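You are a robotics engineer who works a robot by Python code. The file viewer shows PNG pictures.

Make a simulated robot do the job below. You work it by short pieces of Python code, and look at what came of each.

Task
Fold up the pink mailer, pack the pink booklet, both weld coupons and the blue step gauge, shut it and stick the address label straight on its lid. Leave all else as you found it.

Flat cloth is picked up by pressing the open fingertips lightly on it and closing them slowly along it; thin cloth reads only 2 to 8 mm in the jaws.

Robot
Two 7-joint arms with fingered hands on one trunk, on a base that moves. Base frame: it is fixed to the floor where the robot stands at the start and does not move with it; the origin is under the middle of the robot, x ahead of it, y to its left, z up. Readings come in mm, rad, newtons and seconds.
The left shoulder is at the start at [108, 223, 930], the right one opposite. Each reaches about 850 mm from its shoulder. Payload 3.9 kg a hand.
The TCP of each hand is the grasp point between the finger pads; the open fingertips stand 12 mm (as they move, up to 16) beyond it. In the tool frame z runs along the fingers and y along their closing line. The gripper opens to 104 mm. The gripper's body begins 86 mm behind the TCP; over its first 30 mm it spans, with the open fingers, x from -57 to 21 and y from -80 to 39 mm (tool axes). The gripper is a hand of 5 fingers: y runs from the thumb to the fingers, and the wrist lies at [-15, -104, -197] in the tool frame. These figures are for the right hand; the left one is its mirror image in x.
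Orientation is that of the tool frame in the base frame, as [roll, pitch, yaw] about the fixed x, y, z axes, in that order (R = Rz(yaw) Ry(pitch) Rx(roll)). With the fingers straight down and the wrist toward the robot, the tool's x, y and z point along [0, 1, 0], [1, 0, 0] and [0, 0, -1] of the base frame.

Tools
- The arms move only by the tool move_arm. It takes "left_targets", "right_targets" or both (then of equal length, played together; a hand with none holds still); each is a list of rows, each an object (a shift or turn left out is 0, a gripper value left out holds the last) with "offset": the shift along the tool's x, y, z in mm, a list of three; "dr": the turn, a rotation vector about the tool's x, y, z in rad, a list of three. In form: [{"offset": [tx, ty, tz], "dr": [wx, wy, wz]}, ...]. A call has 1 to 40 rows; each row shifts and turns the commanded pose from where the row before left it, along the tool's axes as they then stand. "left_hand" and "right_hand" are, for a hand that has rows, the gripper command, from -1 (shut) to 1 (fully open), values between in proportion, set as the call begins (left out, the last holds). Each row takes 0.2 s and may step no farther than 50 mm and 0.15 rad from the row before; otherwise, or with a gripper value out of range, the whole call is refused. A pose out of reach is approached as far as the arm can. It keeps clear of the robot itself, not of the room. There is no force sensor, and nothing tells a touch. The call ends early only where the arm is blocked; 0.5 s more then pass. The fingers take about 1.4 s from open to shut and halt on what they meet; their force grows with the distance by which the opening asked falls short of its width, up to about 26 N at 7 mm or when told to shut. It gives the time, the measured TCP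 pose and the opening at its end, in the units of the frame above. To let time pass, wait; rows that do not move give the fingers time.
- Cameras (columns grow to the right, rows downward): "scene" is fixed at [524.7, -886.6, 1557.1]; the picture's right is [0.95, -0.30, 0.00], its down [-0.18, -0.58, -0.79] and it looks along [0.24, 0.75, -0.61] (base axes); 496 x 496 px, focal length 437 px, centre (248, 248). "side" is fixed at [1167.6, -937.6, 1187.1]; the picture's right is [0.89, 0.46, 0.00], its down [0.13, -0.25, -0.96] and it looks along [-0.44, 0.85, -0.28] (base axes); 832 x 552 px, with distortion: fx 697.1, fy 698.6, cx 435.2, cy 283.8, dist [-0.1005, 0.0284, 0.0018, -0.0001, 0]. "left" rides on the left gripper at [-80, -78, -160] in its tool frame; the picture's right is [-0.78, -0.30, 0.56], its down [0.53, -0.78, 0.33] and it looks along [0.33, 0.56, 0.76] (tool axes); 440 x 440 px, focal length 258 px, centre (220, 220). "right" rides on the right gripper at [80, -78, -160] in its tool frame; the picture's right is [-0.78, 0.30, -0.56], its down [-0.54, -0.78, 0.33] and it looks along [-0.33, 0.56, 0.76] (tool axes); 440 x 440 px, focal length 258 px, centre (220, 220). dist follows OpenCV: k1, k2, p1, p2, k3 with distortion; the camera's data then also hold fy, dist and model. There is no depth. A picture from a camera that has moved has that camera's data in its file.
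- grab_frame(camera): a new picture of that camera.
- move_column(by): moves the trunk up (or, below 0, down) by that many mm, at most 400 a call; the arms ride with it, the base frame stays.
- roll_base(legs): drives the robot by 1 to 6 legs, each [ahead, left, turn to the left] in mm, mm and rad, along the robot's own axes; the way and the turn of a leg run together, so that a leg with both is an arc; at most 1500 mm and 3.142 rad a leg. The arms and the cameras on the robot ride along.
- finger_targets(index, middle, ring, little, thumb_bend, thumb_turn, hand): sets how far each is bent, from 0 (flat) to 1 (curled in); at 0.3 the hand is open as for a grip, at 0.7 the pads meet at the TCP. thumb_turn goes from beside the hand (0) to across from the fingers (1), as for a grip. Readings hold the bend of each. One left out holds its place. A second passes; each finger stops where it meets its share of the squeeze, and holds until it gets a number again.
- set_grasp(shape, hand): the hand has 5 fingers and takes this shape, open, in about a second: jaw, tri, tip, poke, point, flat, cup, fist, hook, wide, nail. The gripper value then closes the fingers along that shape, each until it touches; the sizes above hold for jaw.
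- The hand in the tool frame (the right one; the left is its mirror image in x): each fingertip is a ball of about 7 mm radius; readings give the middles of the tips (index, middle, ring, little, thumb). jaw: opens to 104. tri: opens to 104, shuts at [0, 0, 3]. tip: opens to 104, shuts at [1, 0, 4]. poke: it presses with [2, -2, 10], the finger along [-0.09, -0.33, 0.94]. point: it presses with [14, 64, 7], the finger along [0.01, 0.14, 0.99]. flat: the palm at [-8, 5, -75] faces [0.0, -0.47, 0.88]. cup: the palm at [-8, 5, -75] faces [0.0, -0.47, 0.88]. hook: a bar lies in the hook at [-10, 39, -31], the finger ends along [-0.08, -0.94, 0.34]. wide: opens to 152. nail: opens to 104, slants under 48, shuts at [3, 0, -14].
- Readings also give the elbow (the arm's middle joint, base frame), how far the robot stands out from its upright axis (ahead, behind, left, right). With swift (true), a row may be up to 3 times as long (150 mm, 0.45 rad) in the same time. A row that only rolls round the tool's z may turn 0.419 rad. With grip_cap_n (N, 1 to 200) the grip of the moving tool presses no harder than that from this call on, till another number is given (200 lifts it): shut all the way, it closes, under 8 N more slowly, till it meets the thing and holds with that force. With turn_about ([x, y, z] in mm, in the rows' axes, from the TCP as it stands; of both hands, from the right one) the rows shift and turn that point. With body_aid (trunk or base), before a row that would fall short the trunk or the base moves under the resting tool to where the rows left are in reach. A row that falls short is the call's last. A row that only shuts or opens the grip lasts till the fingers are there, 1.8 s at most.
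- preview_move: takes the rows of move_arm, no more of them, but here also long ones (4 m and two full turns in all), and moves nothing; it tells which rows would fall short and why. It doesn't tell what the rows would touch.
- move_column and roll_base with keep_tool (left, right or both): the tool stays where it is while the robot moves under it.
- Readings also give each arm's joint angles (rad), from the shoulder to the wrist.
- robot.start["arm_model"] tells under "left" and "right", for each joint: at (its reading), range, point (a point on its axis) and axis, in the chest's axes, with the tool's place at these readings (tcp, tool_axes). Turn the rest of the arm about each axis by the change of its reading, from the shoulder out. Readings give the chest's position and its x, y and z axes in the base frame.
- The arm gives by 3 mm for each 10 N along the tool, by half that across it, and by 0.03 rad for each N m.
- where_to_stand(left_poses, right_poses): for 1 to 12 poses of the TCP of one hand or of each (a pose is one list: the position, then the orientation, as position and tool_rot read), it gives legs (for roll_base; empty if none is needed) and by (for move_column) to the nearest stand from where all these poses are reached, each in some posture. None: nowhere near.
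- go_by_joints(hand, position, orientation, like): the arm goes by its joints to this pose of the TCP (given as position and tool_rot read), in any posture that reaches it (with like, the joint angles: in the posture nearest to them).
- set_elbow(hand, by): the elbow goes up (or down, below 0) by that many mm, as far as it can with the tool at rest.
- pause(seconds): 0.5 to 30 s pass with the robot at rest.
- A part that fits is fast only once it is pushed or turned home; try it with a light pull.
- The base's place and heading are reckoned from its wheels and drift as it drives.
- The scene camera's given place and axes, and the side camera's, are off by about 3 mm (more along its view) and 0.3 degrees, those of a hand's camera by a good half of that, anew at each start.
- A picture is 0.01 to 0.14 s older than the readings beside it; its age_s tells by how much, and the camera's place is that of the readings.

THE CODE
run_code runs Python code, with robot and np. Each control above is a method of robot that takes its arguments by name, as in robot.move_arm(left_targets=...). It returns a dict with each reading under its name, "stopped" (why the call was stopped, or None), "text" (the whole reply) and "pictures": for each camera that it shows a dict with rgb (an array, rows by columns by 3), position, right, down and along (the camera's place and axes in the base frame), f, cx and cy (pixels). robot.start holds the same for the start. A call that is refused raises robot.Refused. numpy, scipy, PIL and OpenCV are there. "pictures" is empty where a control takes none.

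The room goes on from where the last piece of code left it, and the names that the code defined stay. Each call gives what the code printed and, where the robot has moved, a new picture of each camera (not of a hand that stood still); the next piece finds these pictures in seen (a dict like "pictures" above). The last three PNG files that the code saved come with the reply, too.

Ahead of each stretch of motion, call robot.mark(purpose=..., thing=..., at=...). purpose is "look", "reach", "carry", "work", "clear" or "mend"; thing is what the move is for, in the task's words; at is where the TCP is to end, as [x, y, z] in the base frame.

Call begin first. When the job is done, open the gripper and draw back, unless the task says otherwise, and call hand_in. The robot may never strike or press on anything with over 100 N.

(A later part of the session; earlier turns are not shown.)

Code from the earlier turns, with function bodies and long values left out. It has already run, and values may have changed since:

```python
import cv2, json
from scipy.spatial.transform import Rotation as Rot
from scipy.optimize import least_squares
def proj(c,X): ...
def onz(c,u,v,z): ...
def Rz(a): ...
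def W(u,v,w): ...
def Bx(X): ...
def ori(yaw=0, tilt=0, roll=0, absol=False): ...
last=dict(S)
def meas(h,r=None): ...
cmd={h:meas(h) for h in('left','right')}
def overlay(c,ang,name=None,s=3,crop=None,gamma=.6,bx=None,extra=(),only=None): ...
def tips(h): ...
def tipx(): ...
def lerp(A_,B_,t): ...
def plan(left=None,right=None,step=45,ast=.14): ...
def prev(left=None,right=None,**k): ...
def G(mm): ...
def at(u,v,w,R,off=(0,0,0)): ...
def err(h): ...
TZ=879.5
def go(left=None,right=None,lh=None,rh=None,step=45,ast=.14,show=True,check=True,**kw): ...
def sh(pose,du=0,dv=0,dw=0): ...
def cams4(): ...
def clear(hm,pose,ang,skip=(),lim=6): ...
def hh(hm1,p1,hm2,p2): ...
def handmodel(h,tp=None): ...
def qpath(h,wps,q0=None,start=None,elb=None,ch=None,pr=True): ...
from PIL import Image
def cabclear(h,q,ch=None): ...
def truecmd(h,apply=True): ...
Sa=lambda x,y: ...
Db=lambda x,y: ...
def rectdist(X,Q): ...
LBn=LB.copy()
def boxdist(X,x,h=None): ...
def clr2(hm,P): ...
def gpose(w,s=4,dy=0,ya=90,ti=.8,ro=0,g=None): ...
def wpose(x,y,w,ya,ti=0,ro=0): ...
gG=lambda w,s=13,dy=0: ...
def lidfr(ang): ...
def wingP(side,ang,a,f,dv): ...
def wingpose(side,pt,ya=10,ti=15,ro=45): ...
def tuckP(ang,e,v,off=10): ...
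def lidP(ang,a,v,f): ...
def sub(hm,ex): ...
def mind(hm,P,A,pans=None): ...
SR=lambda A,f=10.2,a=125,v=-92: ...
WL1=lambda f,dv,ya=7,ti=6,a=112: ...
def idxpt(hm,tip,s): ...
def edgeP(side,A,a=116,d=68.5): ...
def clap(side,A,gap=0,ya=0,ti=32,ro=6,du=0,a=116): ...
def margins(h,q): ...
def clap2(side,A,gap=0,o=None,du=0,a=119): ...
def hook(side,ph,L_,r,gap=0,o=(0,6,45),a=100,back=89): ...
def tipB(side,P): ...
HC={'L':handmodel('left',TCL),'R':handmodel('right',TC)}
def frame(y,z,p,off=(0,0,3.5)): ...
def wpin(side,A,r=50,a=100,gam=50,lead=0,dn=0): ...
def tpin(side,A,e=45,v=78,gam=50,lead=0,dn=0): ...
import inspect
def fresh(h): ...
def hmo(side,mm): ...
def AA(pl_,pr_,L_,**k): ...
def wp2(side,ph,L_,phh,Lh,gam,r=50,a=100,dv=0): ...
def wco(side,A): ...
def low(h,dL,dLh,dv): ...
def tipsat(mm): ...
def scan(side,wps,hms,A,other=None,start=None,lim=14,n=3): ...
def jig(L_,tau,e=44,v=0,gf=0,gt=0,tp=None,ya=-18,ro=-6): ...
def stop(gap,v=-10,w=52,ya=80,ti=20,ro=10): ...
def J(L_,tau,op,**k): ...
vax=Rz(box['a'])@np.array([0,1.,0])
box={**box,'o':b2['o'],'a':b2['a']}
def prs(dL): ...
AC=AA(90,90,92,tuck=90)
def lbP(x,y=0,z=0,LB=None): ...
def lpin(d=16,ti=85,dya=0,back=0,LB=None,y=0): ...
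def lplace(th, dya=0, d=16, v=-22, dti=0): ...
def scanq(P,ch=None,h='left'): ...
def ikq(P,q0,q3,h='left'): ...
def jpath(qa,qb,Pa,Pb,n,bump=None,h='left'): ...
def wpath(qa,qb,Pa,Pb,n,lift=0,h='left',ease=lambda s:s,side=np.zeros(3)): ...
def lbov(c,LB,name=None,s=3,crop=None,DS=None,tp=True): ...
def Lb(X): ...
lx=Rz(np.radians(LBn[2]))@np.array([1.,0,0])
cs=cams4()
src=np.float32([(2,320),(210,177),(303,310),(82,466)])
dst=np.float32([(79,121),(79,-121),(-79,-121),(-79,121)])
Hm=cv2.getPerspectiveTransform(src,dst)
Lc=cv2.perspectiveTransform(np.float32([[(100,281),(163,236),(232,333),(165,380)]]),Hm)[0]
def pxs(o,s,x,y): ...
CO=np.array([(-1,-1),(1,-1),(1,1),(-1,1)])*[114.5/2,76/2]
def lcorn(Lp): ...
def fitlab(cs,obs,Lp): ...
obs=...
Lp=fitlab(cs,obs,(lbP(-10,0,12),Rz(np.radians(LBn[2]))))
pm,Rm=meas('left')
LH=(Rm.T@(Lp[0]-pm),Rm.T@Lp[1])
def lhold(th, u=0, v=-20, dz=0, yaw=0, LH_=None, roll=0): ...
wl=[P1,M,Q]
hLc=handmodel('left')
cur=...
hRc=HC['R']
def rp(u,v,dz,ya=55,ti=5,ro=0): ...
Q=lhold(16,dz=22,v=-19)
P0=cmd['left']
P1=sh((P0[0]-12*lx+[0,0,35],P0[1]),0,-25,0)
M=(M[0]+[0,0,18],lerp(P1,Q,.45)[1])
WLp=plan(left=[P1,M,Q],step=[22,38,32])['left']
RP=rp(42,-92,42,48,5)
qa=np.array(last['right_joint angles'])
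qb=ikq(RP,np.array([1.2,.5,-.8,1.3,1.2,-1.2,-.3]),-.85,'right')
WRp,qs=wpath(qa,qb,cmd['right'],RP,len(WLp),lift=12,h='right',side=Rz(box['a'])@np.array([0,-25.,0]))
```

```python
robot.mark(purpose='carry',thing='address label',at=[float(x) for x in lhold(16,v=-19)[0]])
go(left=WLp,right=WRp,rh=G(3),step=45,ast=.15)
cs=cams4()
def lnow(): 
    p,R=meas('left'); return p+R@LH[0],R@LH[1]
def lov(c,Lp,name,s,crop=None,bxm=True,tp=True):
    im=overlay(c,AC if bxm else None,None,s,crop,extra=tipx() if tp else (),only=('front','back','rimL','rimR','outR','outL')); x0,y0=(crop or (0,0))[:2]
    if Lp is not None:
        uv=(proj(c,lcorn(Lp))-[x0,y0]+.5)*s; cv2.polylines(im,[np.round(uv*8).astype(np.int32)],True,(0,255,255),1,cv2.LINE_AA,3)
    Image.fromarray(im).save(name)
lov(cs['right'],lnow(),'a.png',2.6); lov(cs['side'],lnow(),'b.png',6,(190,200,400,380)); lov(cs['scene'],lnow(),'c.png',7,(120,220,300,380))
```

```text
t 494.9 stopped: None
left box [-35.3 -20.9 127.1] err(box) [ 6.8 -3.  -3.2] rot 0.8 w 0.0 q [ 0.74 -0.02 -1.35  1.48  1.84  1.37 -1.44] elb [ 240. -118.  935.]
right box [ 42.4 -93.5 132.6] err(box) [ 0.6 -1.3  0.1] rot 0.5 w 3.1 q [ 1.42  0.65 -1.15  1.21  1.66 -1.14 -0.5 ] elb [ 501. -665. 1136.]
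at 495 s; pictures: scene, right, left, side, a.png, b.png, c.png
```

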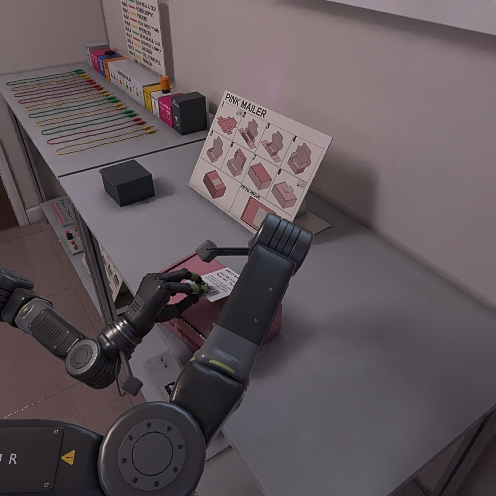

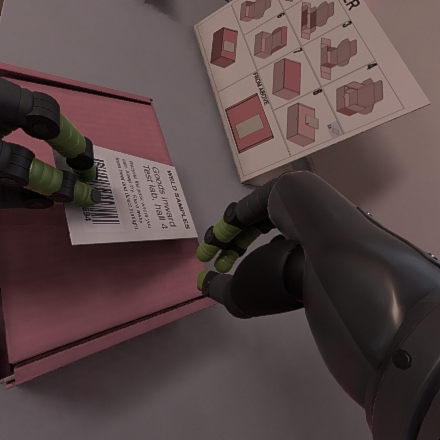

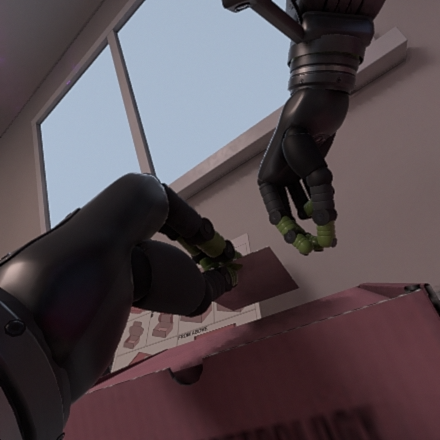

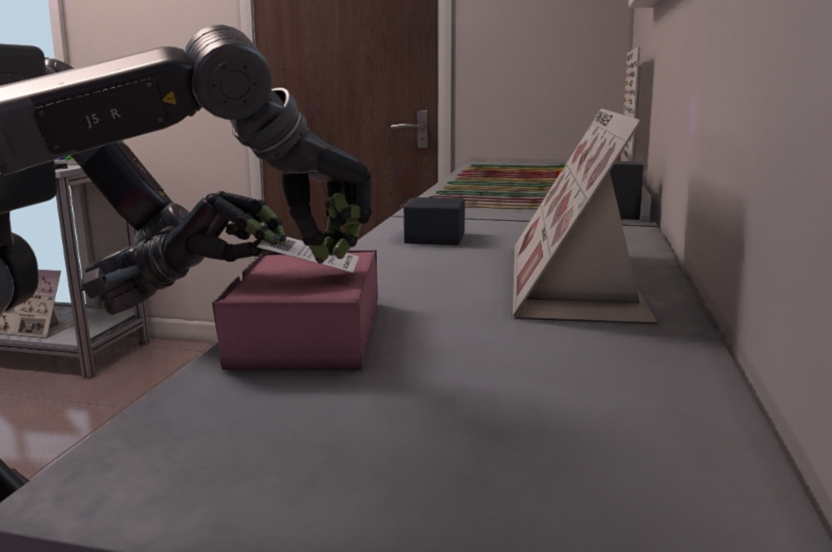

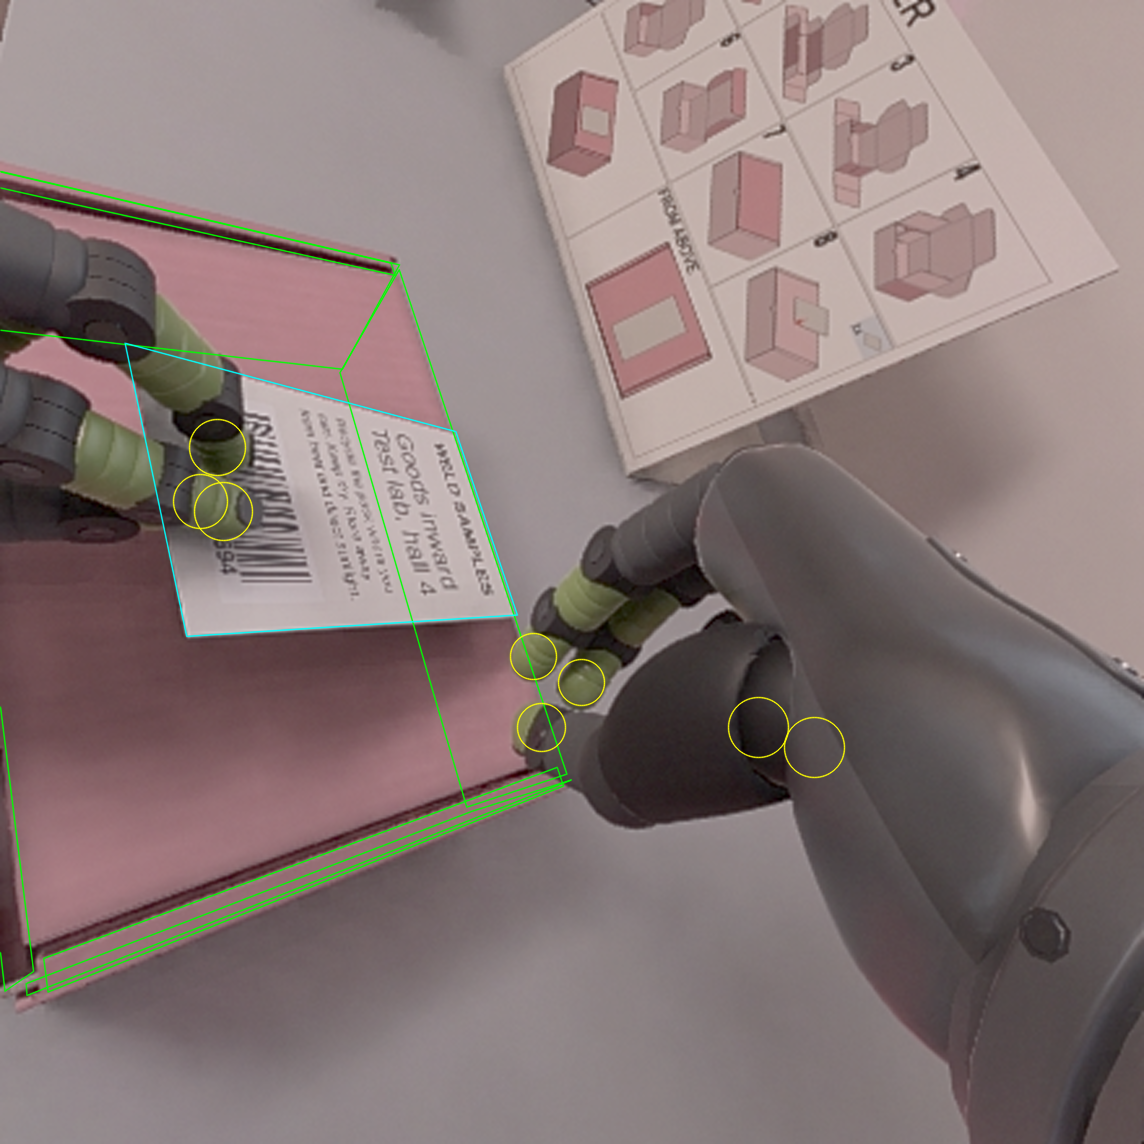

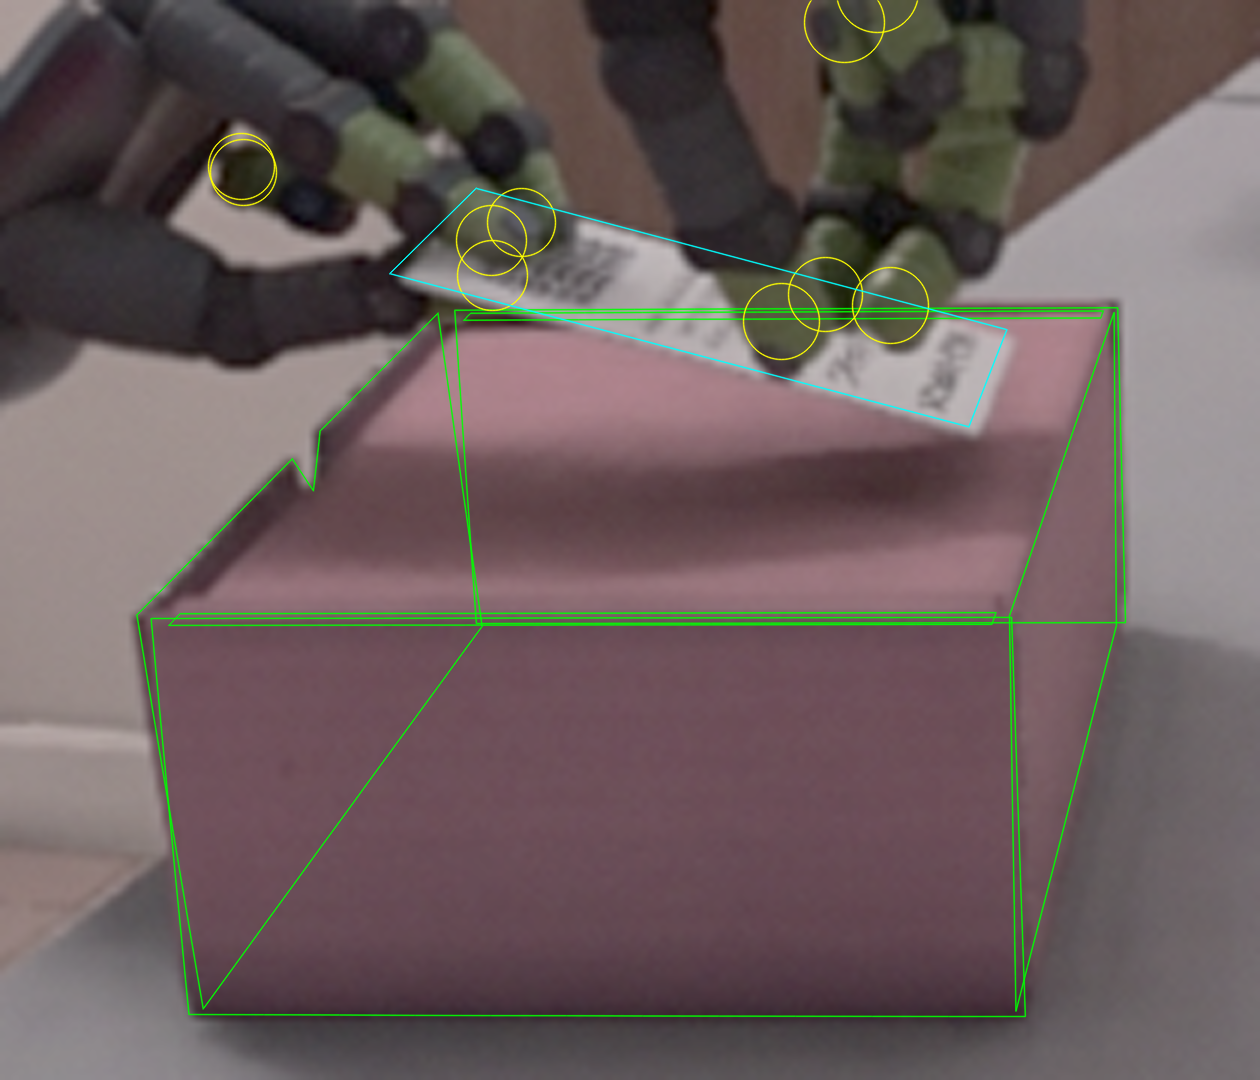

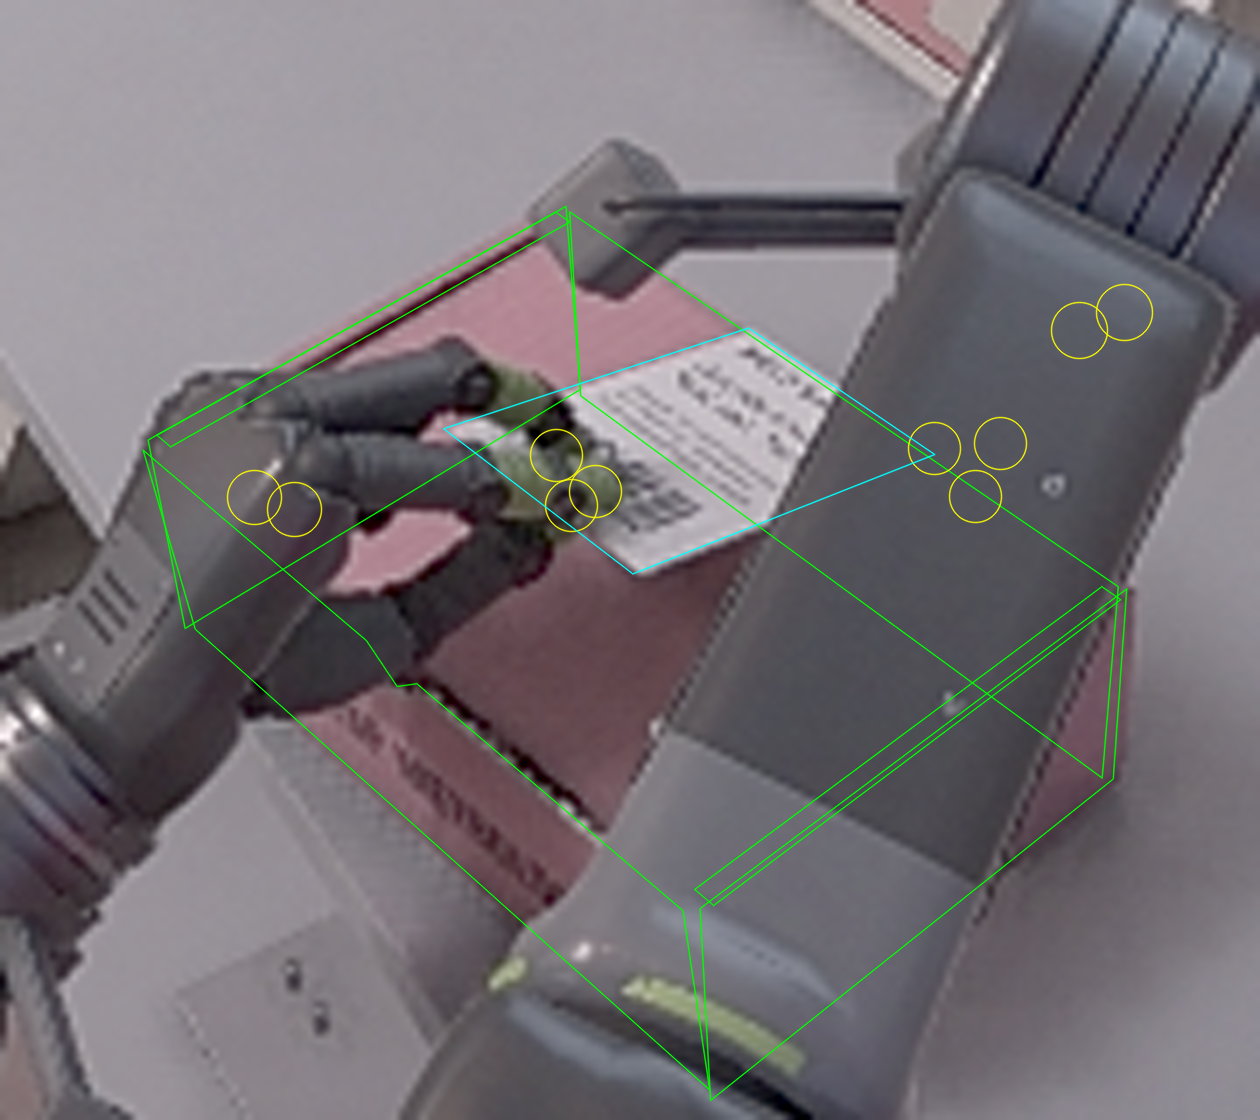

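```python
obs=[('right',0,pxs((0,0),2.6,187,637)),('right',1,pxs((0,0),2.6,517,615)),('right',2,pxs((0,0),2.6,456,433)),
     ('side',0,pxs((190,200),6,392,277)),('side',1,pxs((190,200),6,976,435)),('side',2,pxs((190,200),6,1014,337)),
     ('scene',0,pxs((120,220),7,636,578)),('scene',2,pxs((120,220),7,752,332)),('scene',3,pxs((120,220),7,448,430)),
     ('left',0,np.array([268.,246.5])),('left',1,np.array([299.,287.5]))]
Lp=fitlab(cs,obs,lnow())
def lrep(Lp): 
    C=Bx(lcorn(Lp)); e=np.degrees(Rot.from_matrix(Rz(box['a']).T@Lp[1]).as_euler('xyz')); print(C.round(1).tolist(),'roll,pitch,yaw',e.round(1))
lrep(Lp); lrep(lnow())
# box edges as the right camera sees them, on the rim plane
pts={'backR':(571,781),'backL':(394,257),'frontR':(20,1010),'leftmid':(0,161)}
for k,(x,y) in pts.items(): print(k,Bx(onz(cs['right'],pxs((0,0),2.6,x,y),TZ+80)).round(1) )
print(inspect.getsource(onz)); truecmd('left'); truecmd('right'); print(err('left'),err('right'))
```

```text
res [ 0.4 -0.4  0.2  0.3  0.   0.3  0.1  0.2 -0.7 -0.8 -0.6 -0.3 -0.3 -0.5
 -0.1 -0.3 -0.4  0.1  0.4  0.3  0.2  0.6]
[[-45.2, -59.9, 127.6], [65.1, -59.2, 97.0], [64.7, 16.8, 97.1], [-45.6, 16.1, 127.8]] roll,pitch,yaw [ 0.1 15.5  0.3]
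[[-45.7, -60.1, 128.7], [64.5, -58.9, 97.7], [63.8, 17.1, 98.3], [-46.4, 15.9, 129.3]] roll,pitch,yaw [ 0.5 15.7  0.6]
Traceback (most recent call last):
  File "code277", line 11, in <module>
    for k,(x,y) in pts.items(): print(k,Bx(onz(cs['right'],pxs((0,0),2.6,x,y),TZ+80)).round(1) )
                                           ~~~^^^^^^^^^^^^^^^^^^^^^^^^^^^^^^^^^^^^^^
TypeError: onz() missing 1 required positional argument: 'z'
at 495 s; pictures: none, as the robot has not moved
```

```python
for k,(x,y) in pts.items(): print(k,Bx(onz(cs['right'],*pxs((0,0),2.6,x,y),TZ+80)).round(1) )
truecmd('left'); truecmd('right'); print(err('left'),err('right'))
```

```text
backR [  77.2 -120.    80. ]
backL [ 75.9 121.6  80. ]
frontR [ -79.8 -121.8   80. ]
leftmid [-60.6 122.1  80. ]
left true cmd - mine [ 6.8 -0.7 -3.4]
right true cmd - mine [0.2 0.5 0.1]
[-0.02303148 -2.28845113  0.17614368] [ 0.38654052 -1.862965   -0.00546844]
at 495 s; pictures: scene, side
```

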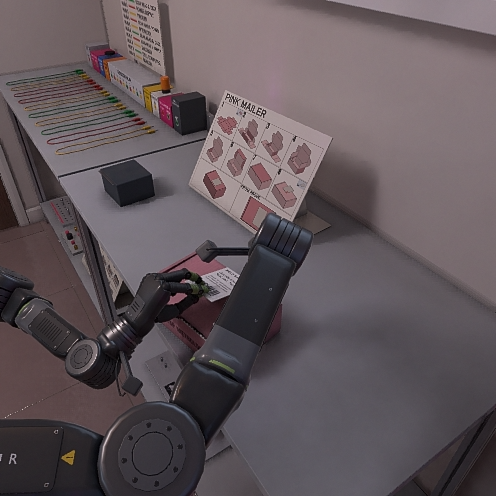

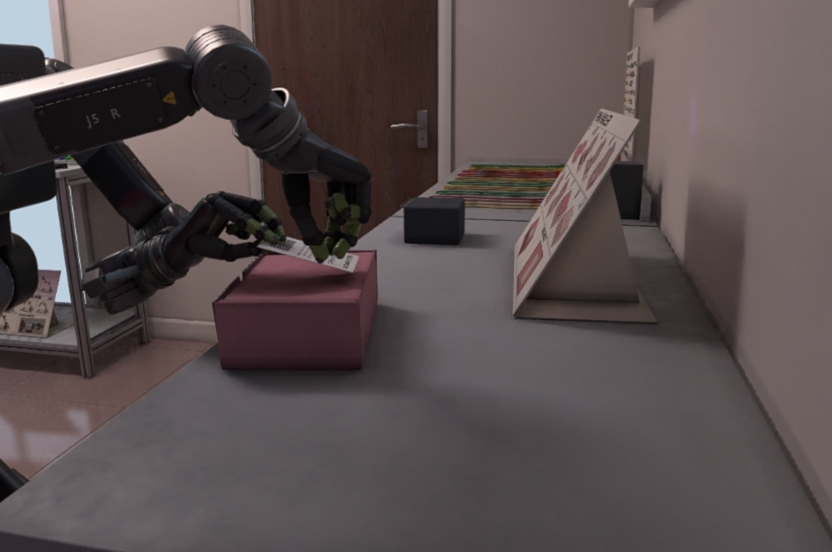

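```python
PLc=sh(cmd['left'],-8.5,2.5,-17.5)
TR=np.array(last['right_fingertips']); Rr=Rot.from_rotvec(vax*np.radians(12)).as_matrix()@ori(48,5,0)
def rpin(u,v,wc,R=None): return at(u,v,wc,Rr if R is None else R,TR[1])
PN0=rpin(50,-21,80+1.8+8.5+4); print(Bx(PN0[0]+TR@PN0[1].T).round(1), hh(hRc,PN0,hLc,PLc))
Pa=(sh(PN0,0,-22,20)[0],lerp(cmd['right'],PN0,.7)[1])
qpath('right',[Pa,PN0])
go(left=[sh(cmd['left'],-8.5,2.5,-8),PLc],right=[Pa,PN0],step=[18,9])
cs=cams4(); lrep(lnow()); print(Bx(tips('right')).round(1))
lov(cs['right'],lnow(),'a.png',2.6); lov(cs['side'],lnow(),'b.png',6,(190,200,400,380),bxm=False); lov(cs['left'],lnow(),'c.png',2.6,bxm=False)
```

```text
[[ 36.7  -9.9  96.6]
 [ 50.  -21.   94.3]
 [ 59.5 -48.1 150.5]
 [ 67.9 -56.5 155.7]
 [ 31.5 -29.9  97.5]] (51, 'thumb2', 'index3')
0 [ 1.44  0.5  -1.17  1.11  1.63 -1.24 -0.4 ] elb [ 511. -619. 1136.] j6 0.77 e0
1 [ 1.42  0.43 -1.19  1.04  1.63 -1.25 -0.38] elb [ 511. -596. 1130.] j6 0.76 e0
t 497.4 stopped: None
left box [-43.2 -15.7 108.7] err(box) [ 0.6  0.4 -0.7] rot 0.8 w 0.0 q [ 0.72 -0.01 -1.38  1.47  1.82  1.39 -1.41] elb [ 231. -119.  931.]
right box [ 38.8 -23.9 100.9] err(box) [ 0.6 -1.5  1. ] rot 0.6 w 3.1 q [ 1.45  0.45 -1.24  1.05  1.68 -1.22 -0.39] elb [ 510. -600. 1140.]
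[[-53.6, -54.9, 110.3], [56.7, -53.7, 79.5], [56.0, 22.3, 80.1], [-54.3, 21.1, 110.9]] roll,pitch,yaw [ 0.5 15.6  0.6]
[[ 36.4 -11.8  97.8]
 [ 50.6 -22.4  95.4]
 [ 60.3 -49.7 151.4]
 [ 68.7 -58.  156.6]
 [ 32.1 -31.5  98.4]]
at 497 s; pictures: scene, right, left, side, a.png, b.png, c.png
```

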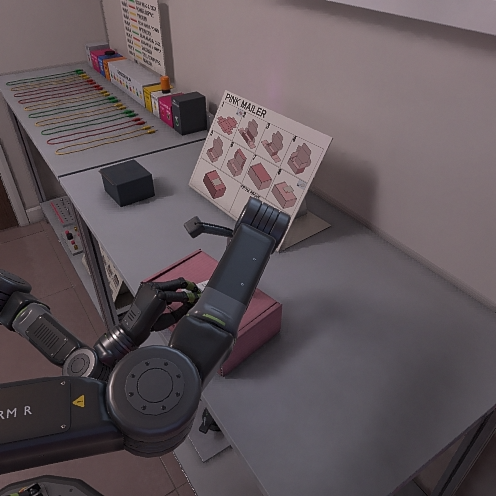

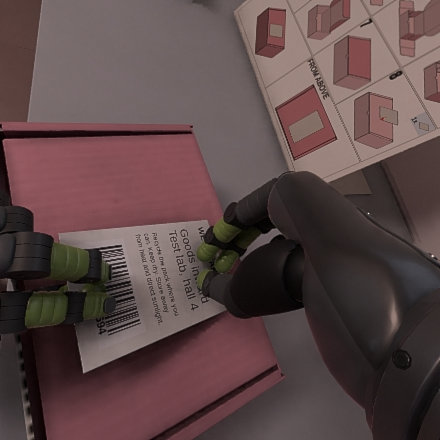

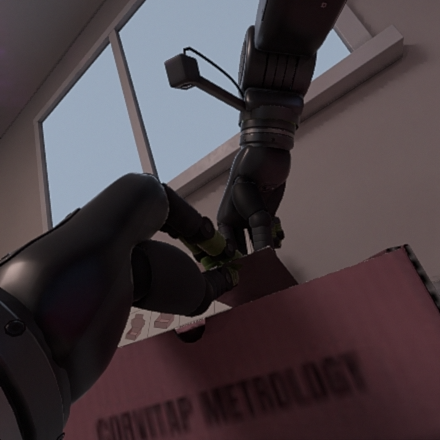

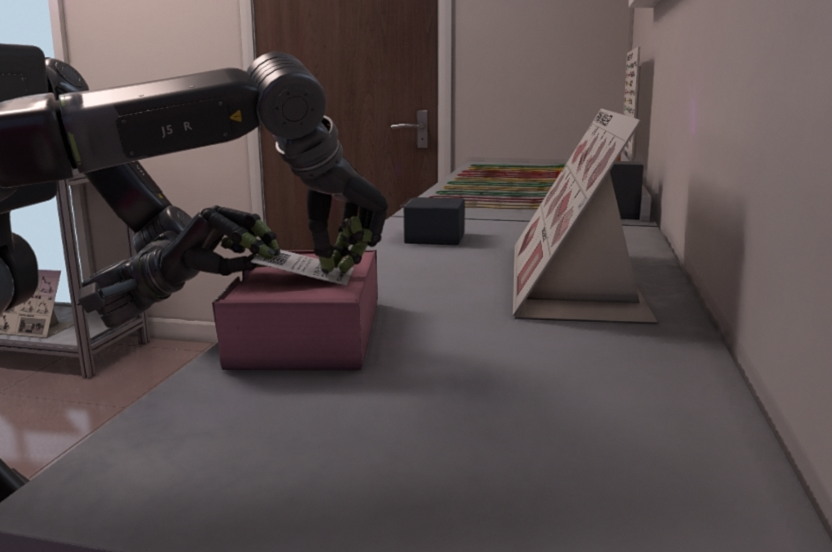

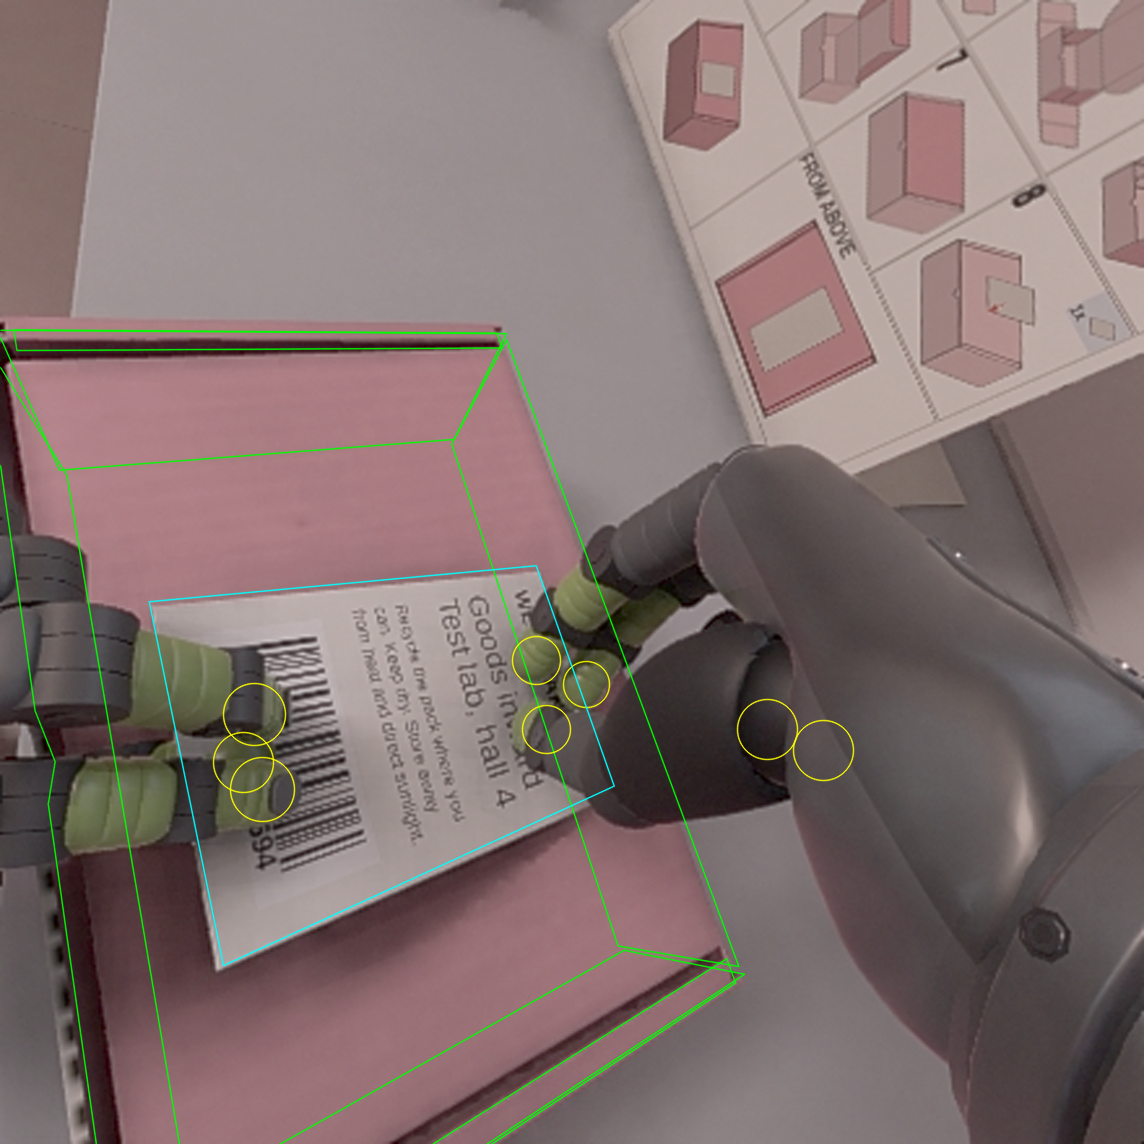

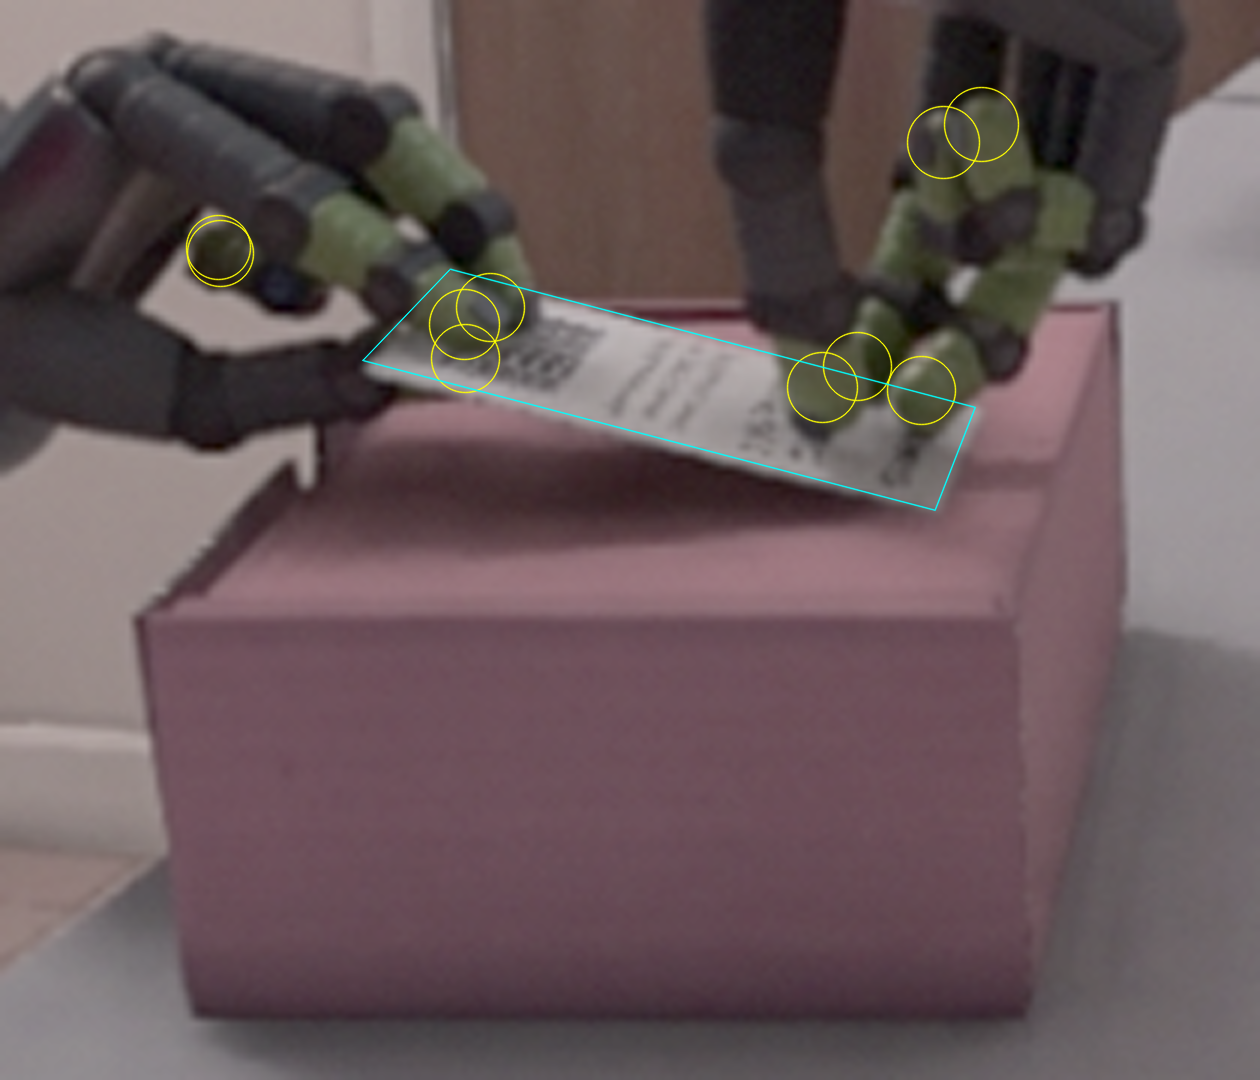

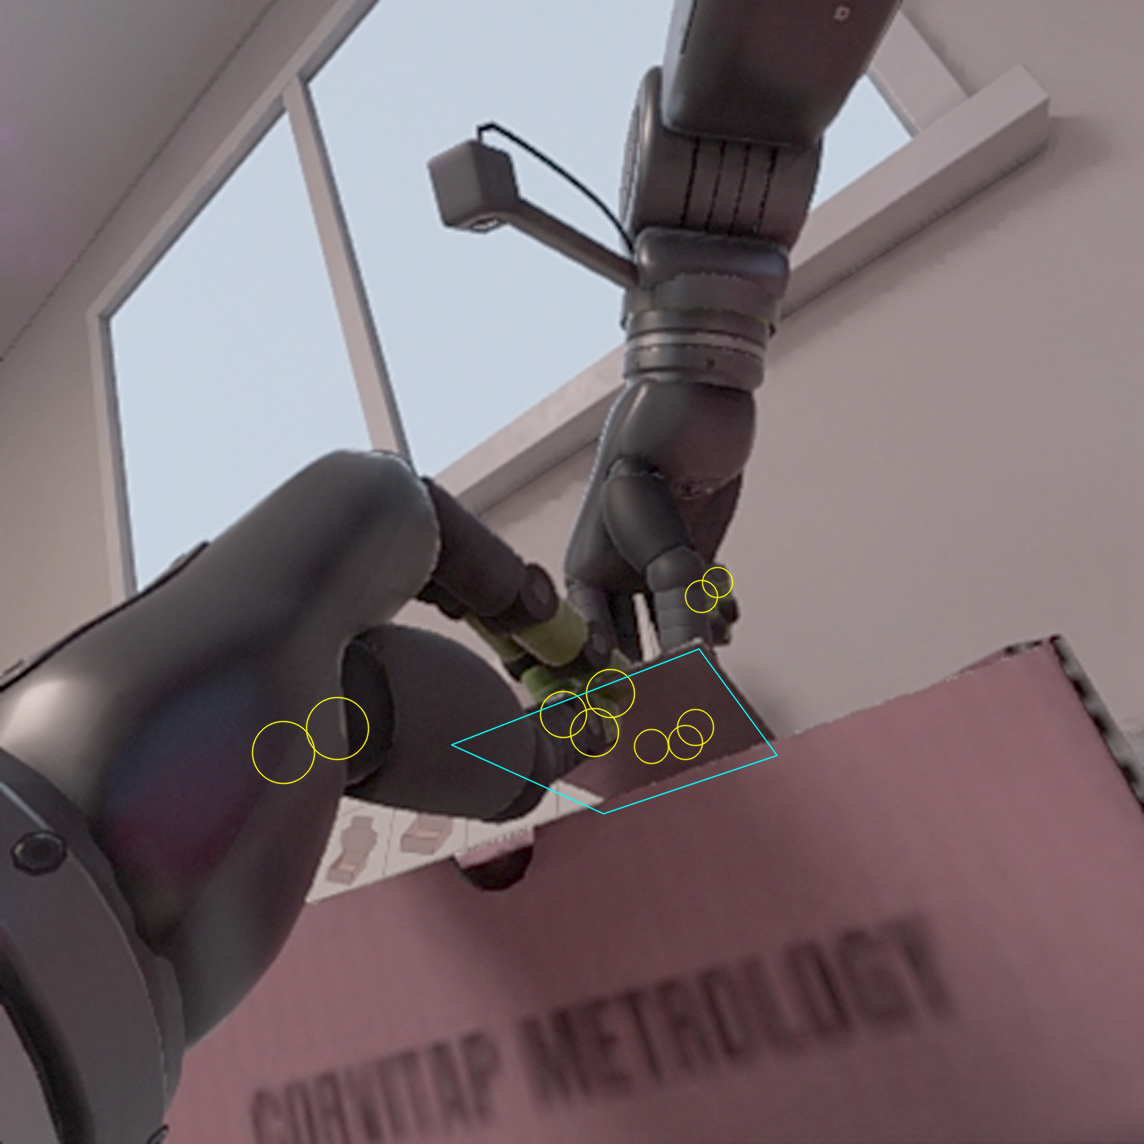

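```python
R1=sh(cmd['right'],0,1,-5); R2=sh(cmd['right'],0,1,-7.5)
robot.mark(purpose='work',thing='address label',at=[float(x) for x in R2[0]])
go(right=[R1],step=2.5,show=False)
P0=cmd['left']; La=sh(P0,-26,0,3); Lb_=sh(P0,-62,8,12)
robot.mark(purpose='clear',thing='address label',at=[float(x) for x in Lb_[0]])
go(left=[P0,P0,La,Lb_],right=[R1,R1,R2,R2],lh=G(12),step=[10,10,9,18])
cs=cams4(); print(Bx(tips('right')).round(1))
LF=(W(-1,-17,79.5),Rz(box['a']))
lov(cs['right'],LF,'a.png',2.6); lov(cs['side'],LF,'b.png',6,(190,200,400,380),bxm=False); lov(cs['scene'],LF,'c.png',7,(120,220,300,380),bxm=False)
```

```text
t 501.0 stopped: None
left box [-105.8   -9.5  122.6] err(box) [-0.  -1.4  1.2] rot 0.8 w 13.1 q [ 0.64  0.01 -1.43  1.66  1.76  1.48 -1.56] elb [ 210. -120.  914.]
right box [ 36.3 -22.7  94. ] err(box) [-1.9 -1.3  1.6] rot 0.5 w 3.1 q [ 1.44  0.45 -1.24  1.05  1.68 -1.21 -0.39] elb [ 509. -601. 1131.]
[[ 33.9 -10.6  90.8]
 [ 47.6 -22.9  88. ]
 [ 57.7 -48.4 144.6]
 [ 66.1 -56.8 149.8]
 [ 29.6 -30.2  91.6]]
at 501 s; pictures: scene, right, left, side, a.png, b.png, c.png
```

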